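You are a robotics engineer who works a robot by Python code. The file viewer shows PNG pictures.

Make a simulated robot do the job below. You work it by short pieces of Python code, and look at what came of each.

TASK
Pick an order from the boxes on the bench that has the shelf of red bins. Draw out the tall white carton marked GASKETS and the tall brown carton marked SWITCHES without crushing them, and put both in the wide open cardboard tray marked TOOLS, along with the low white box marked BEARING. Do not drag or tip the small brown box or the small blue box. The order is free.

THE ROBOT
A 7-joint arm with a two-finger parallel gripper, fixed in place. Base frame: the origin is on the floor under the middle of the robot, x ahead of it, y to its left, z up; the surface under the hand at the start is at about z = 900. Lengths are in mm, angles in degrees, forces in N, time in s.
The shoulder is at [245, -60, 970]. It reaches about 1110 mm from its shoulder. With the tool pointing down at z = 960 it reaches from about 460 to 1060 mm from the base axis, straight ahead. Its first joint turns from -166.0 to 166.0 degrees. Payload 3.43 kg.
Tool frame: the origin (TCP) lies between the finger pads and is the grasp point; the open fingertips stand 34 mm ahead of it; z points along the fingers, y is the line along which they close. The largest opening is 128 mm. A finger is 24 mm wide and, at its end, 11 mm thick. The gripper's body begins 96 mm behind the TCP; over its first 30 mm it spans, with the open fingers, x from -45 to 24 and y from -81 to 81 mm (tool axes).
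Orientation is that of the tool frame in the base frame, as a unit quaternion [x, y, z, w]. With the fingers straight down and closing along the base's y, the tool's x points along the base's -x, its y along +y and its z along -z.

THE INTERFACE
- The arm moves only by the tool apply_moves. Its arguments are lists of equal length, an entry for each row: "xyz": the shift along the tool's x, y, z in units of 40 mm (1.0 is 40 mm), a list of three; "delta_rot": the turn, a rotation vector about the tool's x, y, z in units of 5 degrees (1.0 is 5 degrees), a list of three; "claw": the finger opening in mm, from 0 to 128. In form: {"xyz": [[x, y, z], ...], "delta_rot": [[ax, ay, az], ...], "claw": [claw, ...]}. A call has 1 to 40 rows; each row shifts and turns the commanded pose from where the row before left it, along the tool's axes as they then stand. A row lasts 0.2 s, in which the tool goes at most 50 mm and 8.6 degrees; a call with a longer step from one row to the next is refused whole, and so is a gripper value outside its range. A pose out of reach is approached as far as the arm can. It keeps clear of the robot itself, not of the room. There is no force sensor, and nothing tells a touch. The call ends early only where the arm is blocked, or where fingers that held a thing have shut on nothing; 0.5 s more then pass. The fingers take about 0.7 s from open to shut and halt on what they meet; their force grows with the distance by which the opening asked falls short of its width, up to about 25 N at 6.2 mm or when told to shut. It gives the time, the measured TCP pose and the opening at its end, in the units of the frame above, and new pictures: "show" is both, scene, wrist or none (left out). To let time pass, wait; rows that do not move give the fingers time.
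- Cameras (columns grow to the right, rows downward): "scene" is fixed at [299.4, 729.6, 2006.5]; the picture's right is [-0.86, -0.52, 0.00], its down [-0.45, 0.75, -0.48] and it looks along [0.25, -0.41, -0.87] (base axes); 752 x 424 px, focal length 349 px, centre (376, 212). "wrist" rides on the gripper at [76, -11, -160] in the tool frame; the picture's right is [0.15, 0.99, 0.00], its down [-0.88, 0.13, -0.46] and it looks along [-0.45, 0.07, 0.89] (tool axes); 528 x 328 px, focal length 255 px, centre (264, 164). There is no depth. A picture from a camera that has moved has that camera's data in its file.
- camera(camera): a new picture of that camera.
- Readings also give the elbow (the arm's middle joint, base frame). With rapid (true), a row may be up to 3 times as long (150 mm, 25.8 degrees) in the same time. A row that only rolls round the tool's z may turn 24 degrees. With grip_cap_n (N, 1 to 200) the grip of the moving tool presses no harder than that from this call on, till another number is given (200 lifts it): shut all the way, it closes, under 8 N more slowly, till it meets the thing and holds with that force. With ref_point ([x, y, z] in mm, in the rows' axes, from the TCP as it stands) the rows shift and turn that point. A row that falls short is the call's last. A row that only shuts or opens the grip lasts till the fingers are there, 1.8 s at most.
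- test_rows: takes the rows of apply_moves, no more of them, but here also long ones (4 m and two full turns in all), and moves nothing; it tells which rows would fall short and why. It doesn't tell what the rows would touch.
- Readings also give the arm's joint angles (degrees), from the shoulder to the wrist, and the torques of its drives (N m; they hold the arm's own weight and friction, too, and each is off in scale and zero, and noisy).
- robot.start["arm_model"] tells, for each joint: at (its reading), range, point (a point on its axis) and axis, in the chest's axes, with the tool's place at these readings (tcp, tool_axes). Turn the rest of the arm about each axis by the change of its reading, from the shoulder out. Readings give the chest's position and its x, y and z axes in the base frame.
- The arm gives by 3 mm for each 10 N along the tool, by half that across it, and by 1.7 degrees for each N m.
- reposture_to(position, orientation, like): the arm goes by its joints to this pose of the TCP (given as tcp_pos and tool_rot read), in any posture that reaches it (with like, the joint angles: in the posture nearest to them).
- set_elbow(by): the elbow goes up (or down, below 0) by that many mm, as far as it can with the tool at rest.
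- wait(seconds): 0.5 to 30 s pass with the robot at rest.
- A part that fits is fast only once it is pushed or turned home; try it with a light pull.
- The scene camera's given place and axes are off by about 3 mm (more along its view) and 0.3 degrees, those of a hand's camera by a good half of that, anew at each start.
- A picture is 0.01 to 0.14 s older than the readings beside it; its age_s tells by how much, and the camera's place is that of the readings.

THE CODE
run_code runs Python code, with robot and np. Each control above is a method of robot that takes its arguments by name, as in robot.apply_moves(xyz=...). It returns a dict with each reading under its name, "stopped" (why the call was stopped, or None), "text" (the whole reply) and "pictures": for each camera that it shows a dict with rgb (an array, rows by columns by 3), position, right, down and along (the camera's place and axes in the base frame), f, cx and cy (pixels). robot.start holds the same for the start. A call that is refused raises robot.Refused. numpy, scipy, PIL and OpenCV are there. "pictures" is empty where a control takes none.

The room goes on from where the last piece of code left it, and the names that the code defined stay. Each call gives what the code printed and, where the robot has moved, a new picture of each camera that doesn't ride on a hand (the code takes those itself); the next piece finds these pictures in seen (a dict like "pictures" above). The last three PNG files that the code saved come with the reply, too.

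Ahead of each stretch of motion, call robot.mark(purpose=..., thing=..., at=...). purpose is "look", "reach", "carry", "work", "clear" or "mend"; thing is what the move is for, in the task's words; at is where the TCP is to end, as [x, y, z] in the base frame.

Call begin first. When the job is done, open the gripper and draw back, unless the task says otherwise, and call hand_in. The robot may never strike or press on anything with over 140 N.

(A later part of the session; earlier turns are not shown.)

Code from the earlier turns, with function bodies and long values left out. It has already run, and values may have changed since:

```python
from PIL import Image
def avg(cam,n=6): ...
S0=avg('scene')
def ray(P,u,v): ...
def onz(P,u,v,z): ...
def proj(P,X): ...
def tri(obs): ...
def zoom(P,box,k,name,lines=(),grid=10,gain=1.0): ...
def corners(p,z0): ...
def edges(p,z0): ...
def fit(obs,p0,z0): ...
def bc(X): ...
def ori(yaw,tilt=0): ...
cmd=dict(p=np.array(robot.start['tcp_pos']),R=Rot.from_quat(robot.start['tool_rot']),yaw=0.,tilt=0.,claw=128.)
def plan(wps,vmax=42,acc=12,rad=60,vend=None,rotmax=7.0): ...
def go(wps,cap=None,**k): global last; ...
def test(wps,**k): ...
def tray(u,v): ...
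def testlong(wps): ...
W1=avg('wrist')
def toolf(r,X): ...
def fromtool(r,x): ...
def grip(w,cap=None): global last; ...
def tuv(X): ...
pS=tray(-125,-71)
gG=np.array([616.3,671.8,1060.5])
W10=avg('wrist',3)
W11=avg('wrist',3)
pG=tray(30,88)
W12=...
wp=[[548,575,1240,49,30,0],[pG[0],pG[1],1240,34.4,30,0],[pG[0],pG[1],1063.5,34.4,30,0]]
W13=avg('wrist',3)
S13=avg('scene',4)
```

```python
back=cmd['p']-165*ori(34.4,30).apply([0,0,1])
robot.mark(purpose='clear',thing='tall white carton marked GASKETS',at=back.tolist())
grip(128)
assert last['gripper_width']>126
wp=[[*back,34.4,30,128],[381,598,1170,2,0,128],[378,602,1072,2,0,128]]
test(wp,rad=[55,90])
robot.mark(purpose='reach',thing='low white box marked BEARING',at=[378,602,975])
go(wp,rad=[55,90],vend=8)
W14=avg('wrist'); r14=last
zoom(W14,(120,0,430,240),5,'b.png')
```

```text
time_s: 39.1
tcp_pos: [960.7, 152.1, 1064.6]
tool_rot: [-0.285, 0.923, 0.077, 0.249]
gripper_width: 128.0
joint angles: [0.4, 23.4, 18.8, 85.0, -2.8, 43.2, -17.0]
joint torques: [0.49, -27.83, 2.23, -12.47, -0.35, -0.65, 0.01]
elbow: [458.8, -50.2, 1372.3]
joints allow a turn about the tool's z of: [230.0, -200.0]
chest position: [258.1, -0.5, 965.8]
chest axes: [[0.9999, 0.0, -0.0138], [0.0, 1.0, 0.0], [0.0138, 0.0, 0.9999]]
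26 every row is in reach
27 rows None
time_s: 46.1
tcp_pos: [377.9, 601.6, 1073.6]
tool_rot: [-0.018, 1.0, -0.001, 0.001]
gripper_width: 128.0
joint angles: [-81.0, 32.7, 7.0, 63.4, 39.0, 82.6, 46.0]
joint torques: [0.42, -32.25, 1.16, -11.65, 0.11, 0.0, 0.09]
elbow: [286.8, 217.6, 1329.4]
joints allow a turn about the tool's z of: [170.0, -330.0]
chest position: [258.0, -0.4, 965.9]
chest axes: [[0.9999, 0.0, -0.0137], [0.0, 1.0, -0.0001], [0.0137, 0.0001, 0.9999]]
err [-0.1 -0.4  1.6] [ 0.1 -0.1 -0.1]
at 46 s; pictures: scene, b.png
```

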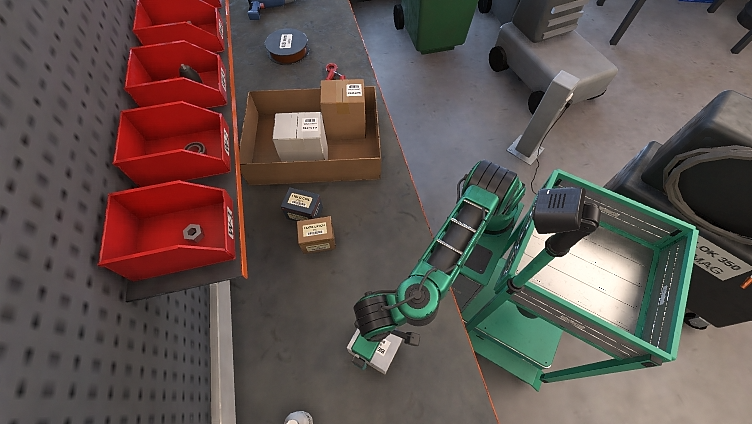

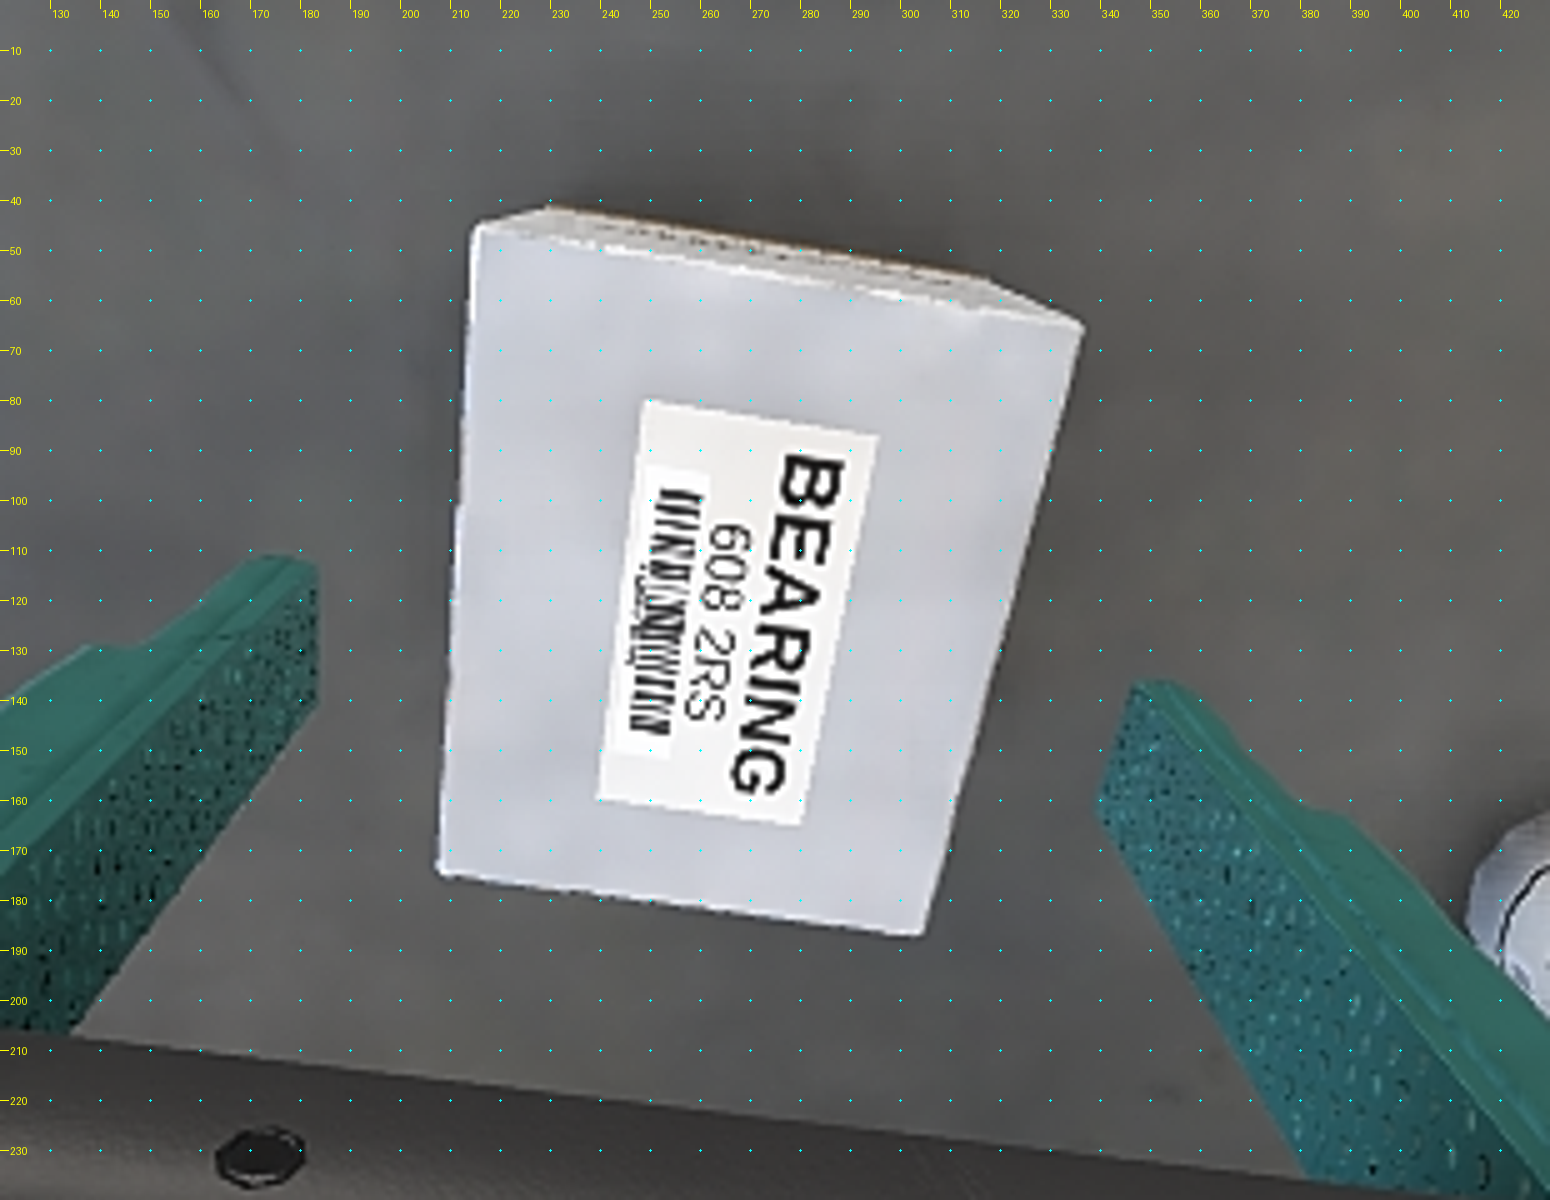

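```python
print(tri([(W14,214.3,44.8),(W1,386.3,132.3)]),tri([(W14,337,65),(W1,419.3,178)]),tri([(W14,304.5,187.3),(W1,352.3,220.7)]),tri([(W14,207.3,175),(W1,314.5,180)]))
pts=[onz(W14,*uv,1009) for uv in [(214.3,44.8),(337,65),(304.5,187.3),(207.3,175)]]
print([toolf(r14,p) for p in pts],np.mean(pts,0)); d=pts[2]+pts[3]-pts[0]-pts[1]; print(np.degrees(np.arctan2(d[1],d[0])))
S14=avg('scene')
pB=tray(-147,92)
zoom(S14,(230,60,395,200),7,'b.png',lines=edges([*pB,34.4,120,100,110],904)+edges([*pG,34.4,160,120,200],904)+edges([*pS,34.4,160,120,200],904))
```

```text
(array([ 316. ,  550.8, 1010.5]), [array([0.1, 0.5]), array([ 0.2, -0.2])]) (array([ 312.5,  651.8, 1006.6]), [array([0., 0.]), array([ 0.1, -0. ])]) (array([ 432.6,  655.1, 1008.6]), [array([0.1, 0.3]), array([ 0.1, -0.2])]) (array([ 437.3,  553.9, 1004.9]), [array([-0.3, -1. ]), array([-0.2,  0.6])])
[array([ 64.1, -48.7,  64.6]), array([63.9, 51.9, 64.4]), array([-55.9,  51.4,  64.6]), array([-56.2, -48.7,  64.8])] [ 374.   602.8 1009. ]
1.9417530442069804
at 46 s; pictures: b.png
```

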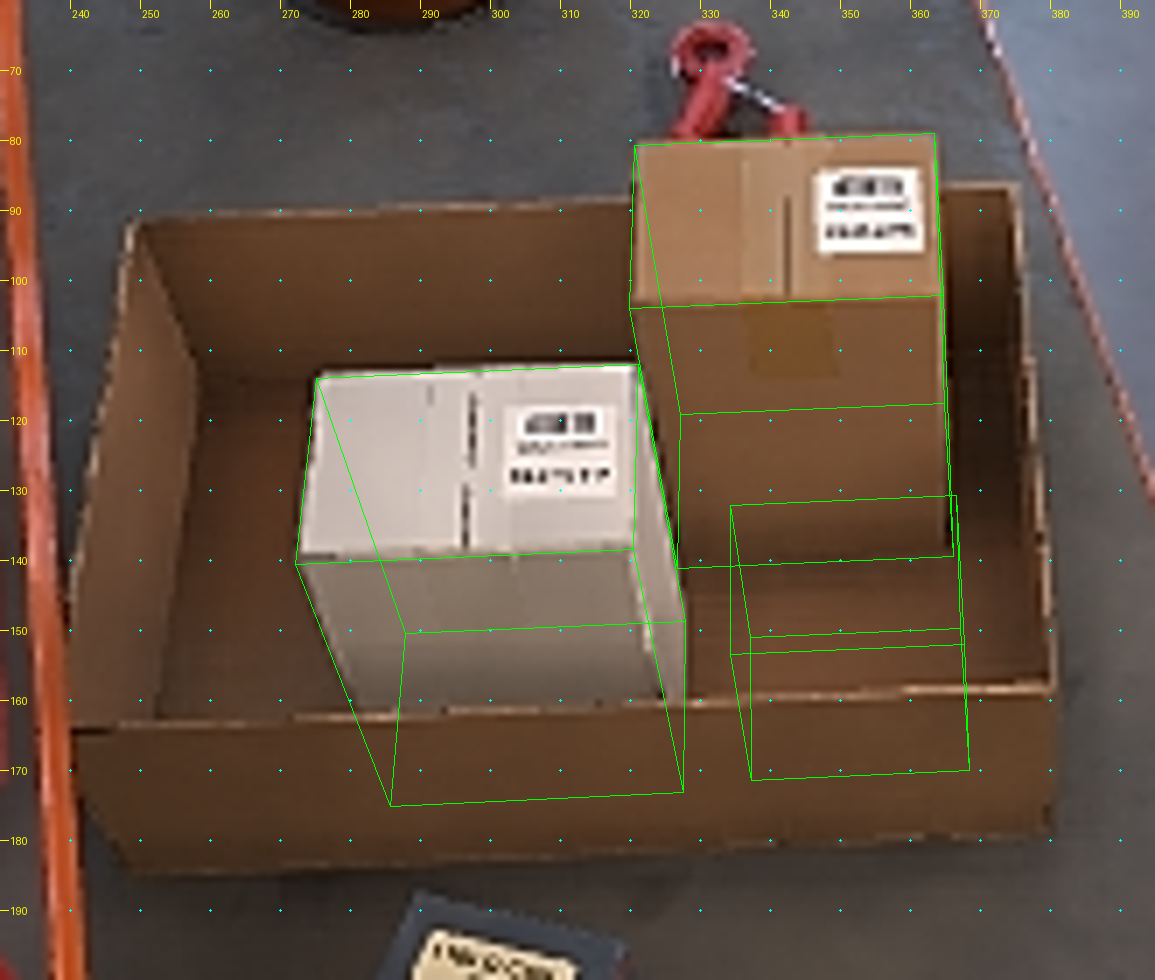

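```python
go([[376,601.8,983,2,0,122]],acc=8,vmax=28)
W15=avg('wrist',2)
assert last['stopped'] is None and abs(last['tcp_pos'][2]-983)<4
grip(0,10)
W16=avg('wrist',3)
pB=tray(-147,94)
if 92<last['gripper_width']<106:
    robot.mark(purpose='carry',thing='low white box marked BEARING',at=[pB[0],pB[1],987])
    go([[380,596,1023,2,0,0]],acc=8)
    W17=avg('wrist',3)
    Image.fromarray(np.vstack([W16['rgb'],W17['rgb']])).resize((1056,1312),Image.LANCZOS).save('a.png')
```

```text
7 rows None
time_s: 48.0
tcp_pos: [374.4, 601.3, 984.9]
tool_rot: [-0.018, 1.0, -0.002, 0.0]
gripper_width: 123.1
joint angles: [-71.9, 34.8, 21.9, 73.9, 39.2, 69.0, 50.8]
joint torques: [0.24, -31.93, 3.07, -11.05, 0.0, -0.05, 0.1]
elbow: [318.2, 222.6, 1322.3]
joints allow a turn about the tool's z of: [150.0, -300.0]
chest position: [258.0, -0.4, 965.9]
chest axes: [[0.9999, 0.0, -0.0137], [0.0, 1.0, -0.0001], [0.0137, 0.0001, 0.9999]]
err [-1.6 -0.5  1.9] [ 0.2  0.  -0.1]
time_s: 49.9
tcp_pos: [374.5, 600.9, 984.8]
tool_rot: [-0.018, 1.0, 0.0, 0.0]
gripper_width: 99.6
joint angles: [-71.6, 34.7, 22.2, 74.3, 39.1, 68.7, 51.0]
joint torques: [-0.34, -31.18, 2.85, -10.42, 0.37, -0.09, 0.21]
elbow: [320.8, 222.9, 1324.9]
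joints allow a turn about the tool's z of: [150.0, -300.0]
chest position: [258.0, -0.5, 965.9]
chest axes: [[0.9999, 0.0, -0.0137], [0.0, 1.0, 0.0], [0.0137, 0.0, 0.9999]]
5 rows None
time_s: 51.2
tcp_pos: [378.6, 595.8, 1024.6]
tool_rot: [-0.019, 1.0, 0.0, 0.0]
gripper_width: 99.6
joint angles: [-74.1, 32.8, 17.8, 71.0, 39.8, 73.9, 48.4]
joint torques: [-0.09, -34.37, 1.98, -13.76, 0.09, 0.05, 0.02]
elbow: [307.9, 212.4, 1332.3]
joints allow a turn about the tool's z of: [160.0, -310.0]
chest position: [258.1, -0.3, 965.9]
chest axes: [[0.9999, 0.0, -0.0137], [0.0, 1.0, -0.0002], [0.0137, 0.0002, 0.9999]]
err [-1.4 -0.2  1.6] [ 0.   0.  -0.2]
at 51 s; pictures: scene, a.png
```

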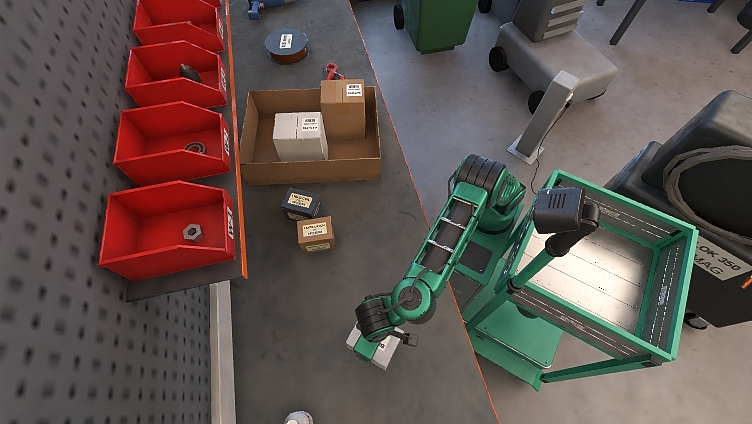

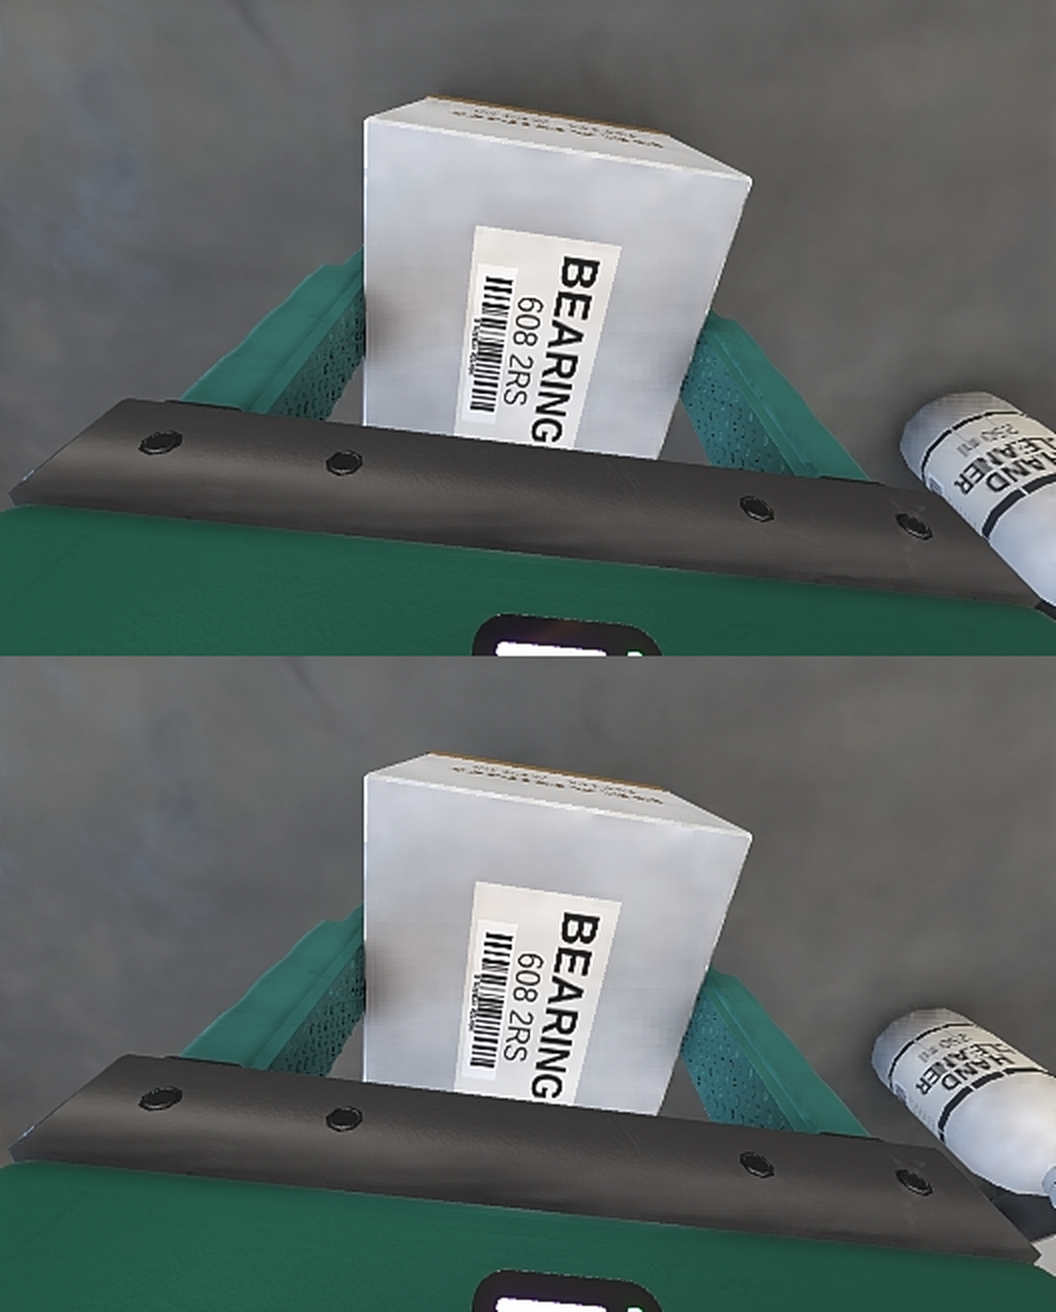

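```python
wp=[[420,545,1175,8,0,0],[pB[0],pB[1],1175,34.4,0,0],[pB[0],pB[1],987,34.4,0,0]]
test(wp,rad=[100,55],acc=9,vmax=40,vend=4)
go(wp,rad=[100,55],acc=9,vmax=40,vend=4)
W18=avg('wrist',3); S18=avg('scene',4)
Image.fromarray(np.vstack([W17['rgb'],W18['rgb']])).resize((1056,1312),Image.LANCZOS).save('a.png')
zoom(S18,(230,60,395,200),7,'b.png')
```

```text
31 every row is in reach
31 rows None
time_s: 57.9
tcp_pos: [811.0, 57.0, 988.7]
tool_rot: [-0.292, 0.956, -0.001, 0.0]
gripper_width: 99.6
joint angles: [-16.9, 18.1, -7.0, 97.9, -4.3, 63.3, -19.9]
joint torques: [-0.5, -25.65, 0.15, -13.31, -0.01, -0.08, 0.1]
elbow: [420.8, -10.3, 1389.6]
joints allow a turn about the tool's z of: [230.0, -190.0]
chest position: [258.2, -0.5, 965.8]
chest axes: [[0.9999, 0.0, -0.0139], [0.0, 1.0, 0.0], [0.0139, 0.0, 0.9999]]
err [-1.7 -0.7  1.7] [0.1 0.  0.4]
at 58 s; pictures: scene, a.png, b.png
```

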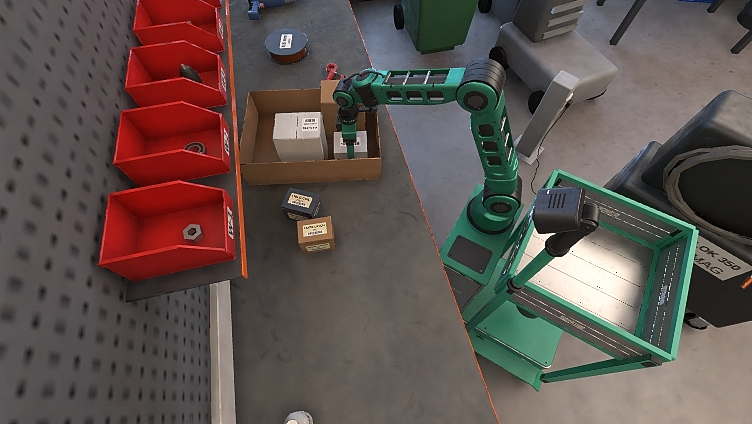

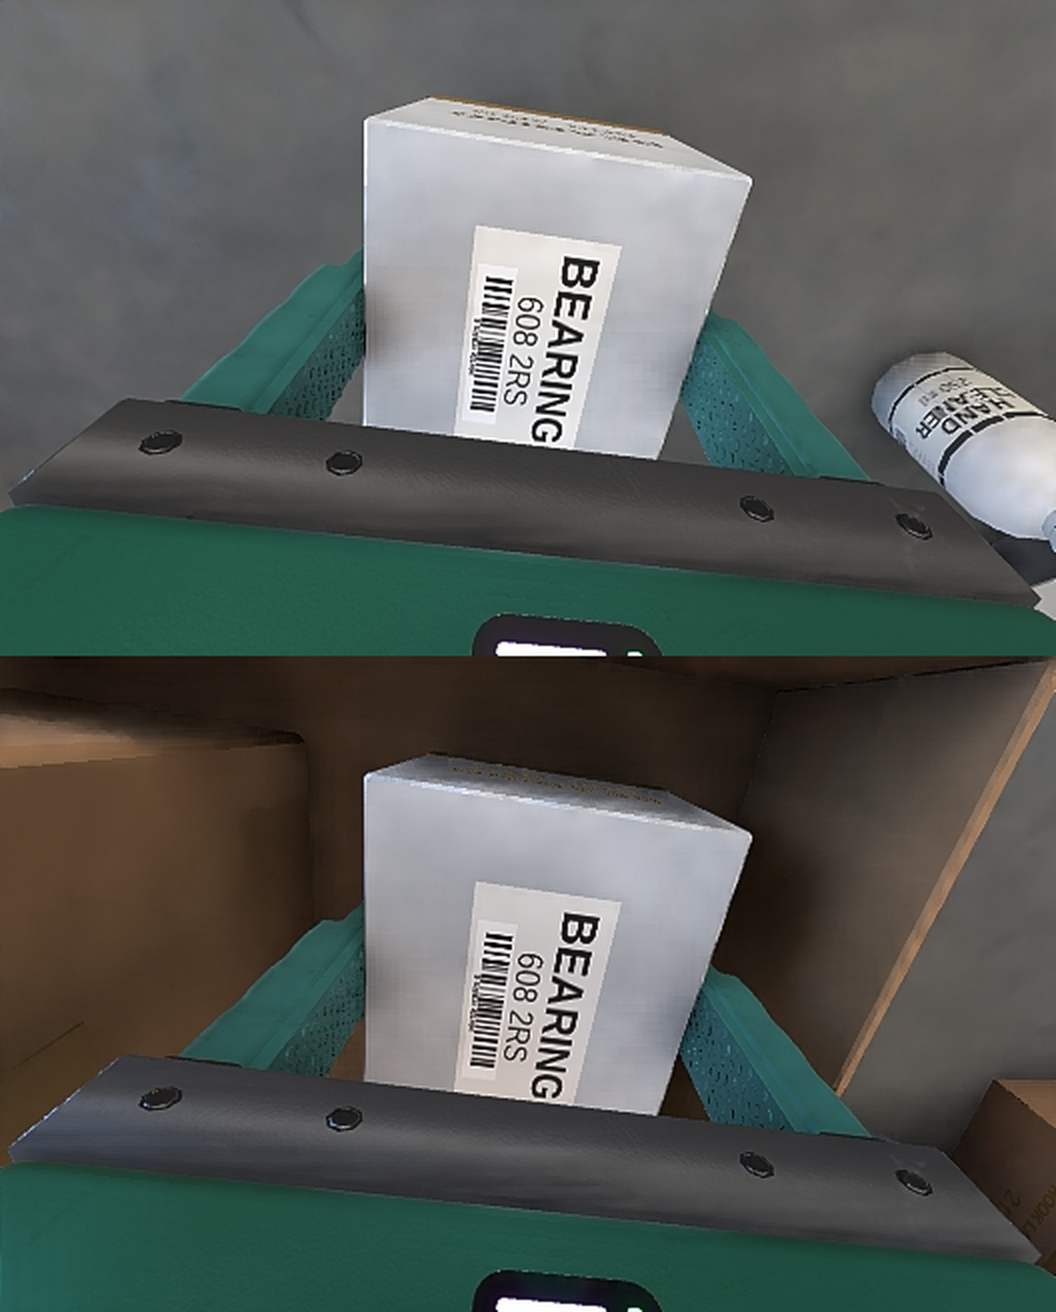

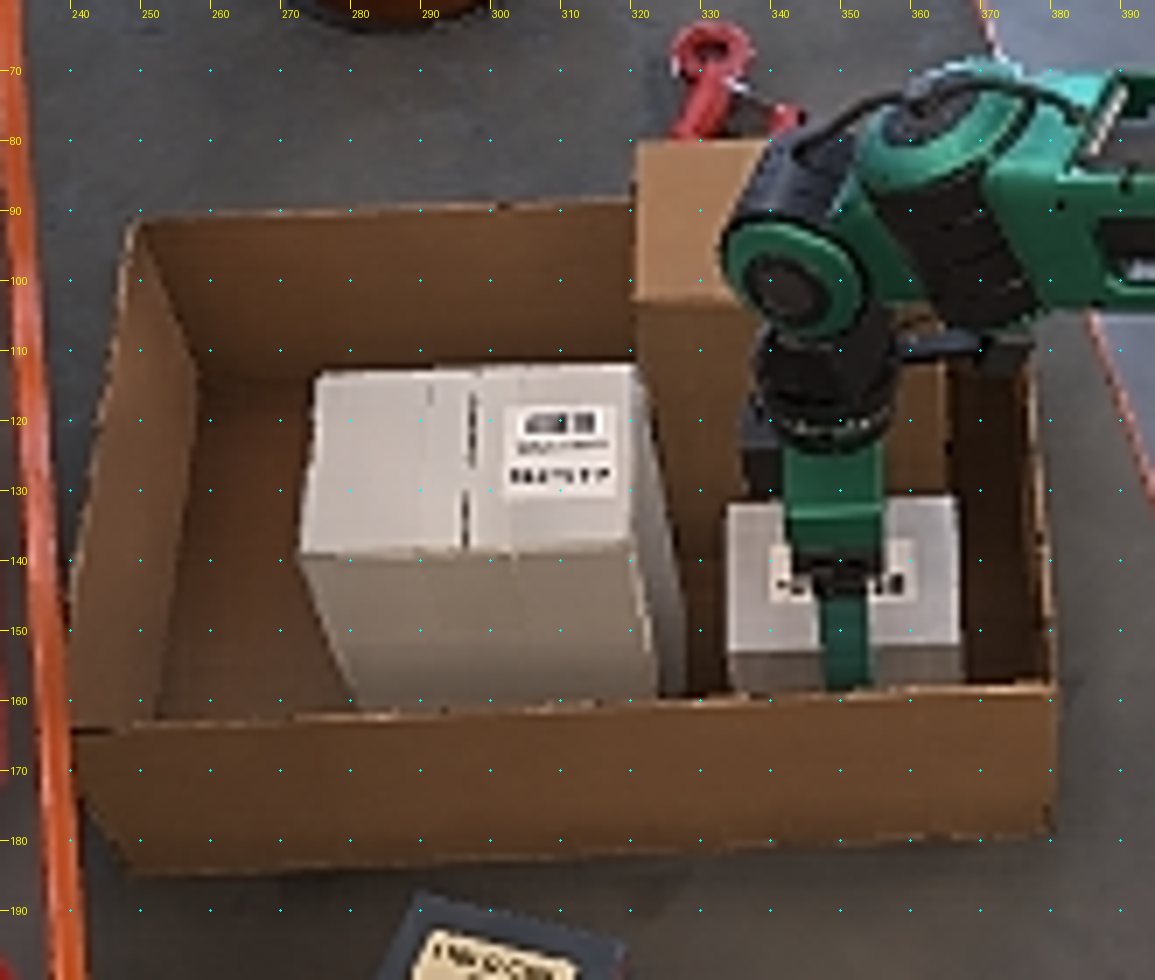

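```python
e=tray(-270,94)
robot.mark(purpose='clear',thing='low white box marked BEARING',at=[e[0],e[1],1260])
grip(114)
assert last['gripper_width']>110
go([[pB[0],pB[1],1160,34.4,0,114],[e[0],e[1],1260,34.4,0,128]],rad=60)
W19=avg('wrist',3); S19=avg('scene',6)
zoom(W19,(0,0,528,328),2,'a.png',grid=0)
Image.fromarray(np.hstack([S0['rgb'][:,200:440],S19['rgb'][:,200:440]])).resize((1440,1272),Image.LANCZOS).save('b.png')
```

```text
time_s: 58.6
tcp_pos: [812.7, 57.8, 989.3]
tool_rot: [-0.296, 0.955, 0.0, 0.0]
gripper_width: 114.3
joint angles: [-16.9, 18.2, -6.9, 97.7, -4.5, 63.3, -20.0]
joint torques: [0.53, -23.78, -0.05, -11.77, -0.02, 0.1, 0.12]
elbow: [420.8, -10.3, 1389.6]
joints allow a turn about the tool's z of: [230.0, -190.0]
chest position: [258.1, -0.5, 965.8]
chest axes: [[0.9999, 0.0, -0.0138], [0.0, 1.0, 0.0], [0.0138, 0.0, 0.9999]]
11 rows None
time_s: 61.3
tcp_pos: [709.8, -10.5, 1261.0]
tool_rot: [-0.296, 0.955, -0.002, 0.002]
gripper_width: 128.1
joint angles: [2.7, 1.2, 8.7, 80.8, -2.9, 96.9, -25.7]
joint torques: [-0.27, -15.2, 0.13, -12.44, -0.07, 0.03, 0.13]
elbow: [294.3, -54.8, 1423.4]
joints allow a turn about the tool's z of: [280.0, -220.0]
chest position: [258.1, -0.5, 965.9]
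chest axes: [[0.9999, 0.0, -0.0137], [0.0, 1.0, 0.0], [0.0137, 0.0, 0.9999]]
err [-1.4  1.3  1. ] [ 0.3 -0.2 -0. ]
at 61 s; pictures: scene, a.png, b.png
```

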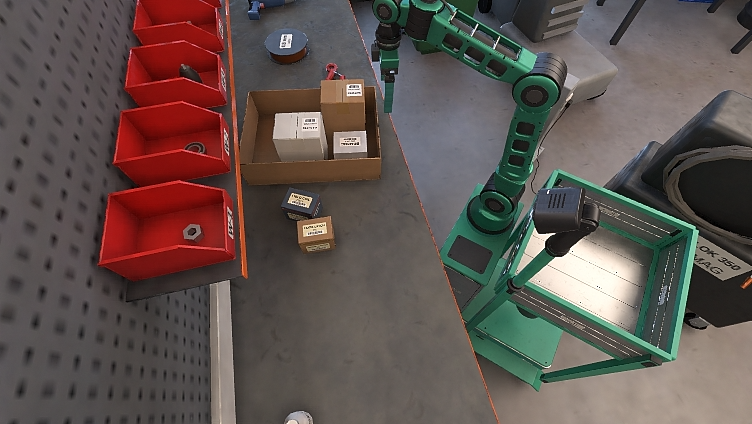

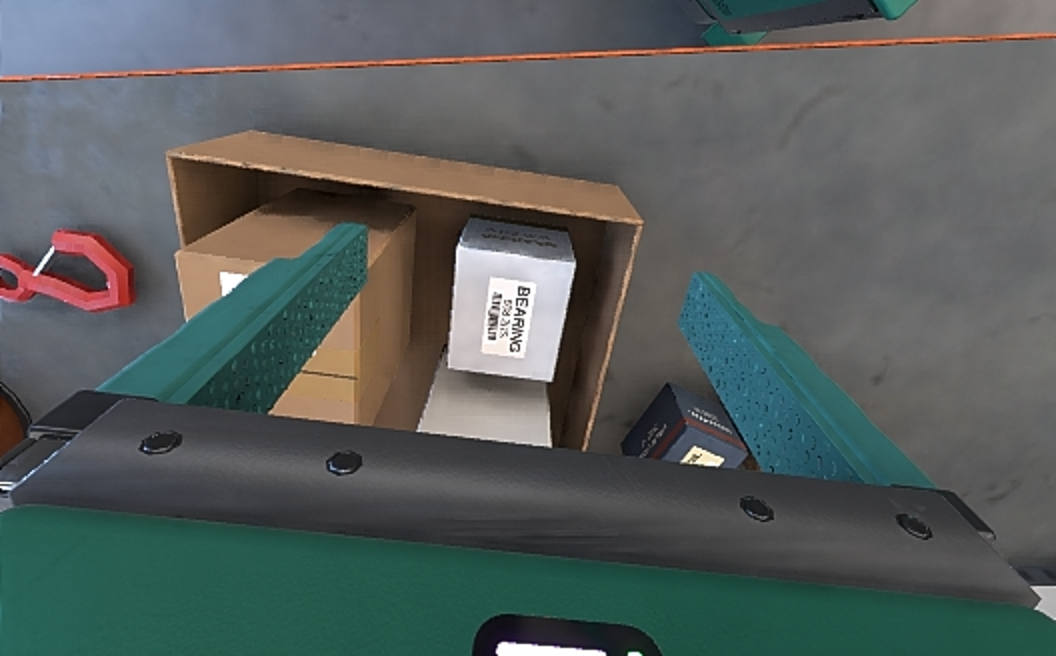

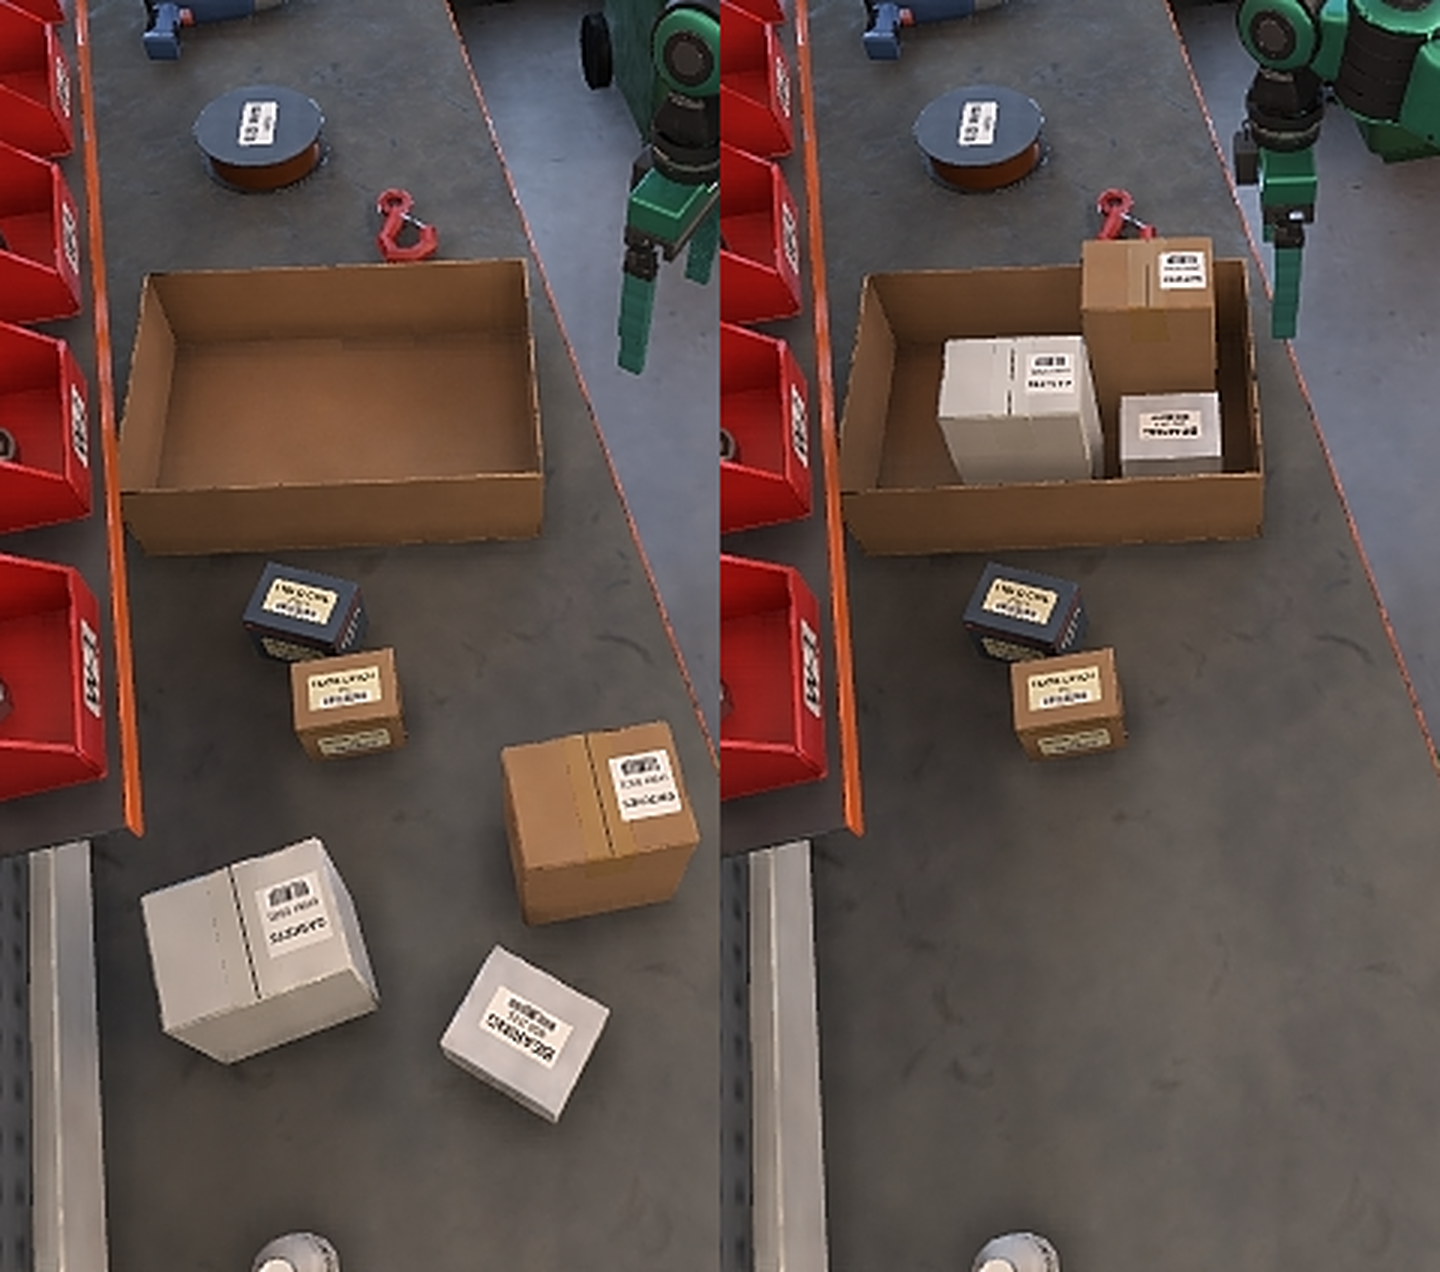

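Request:
hand_in()

```text
Handed in.
```

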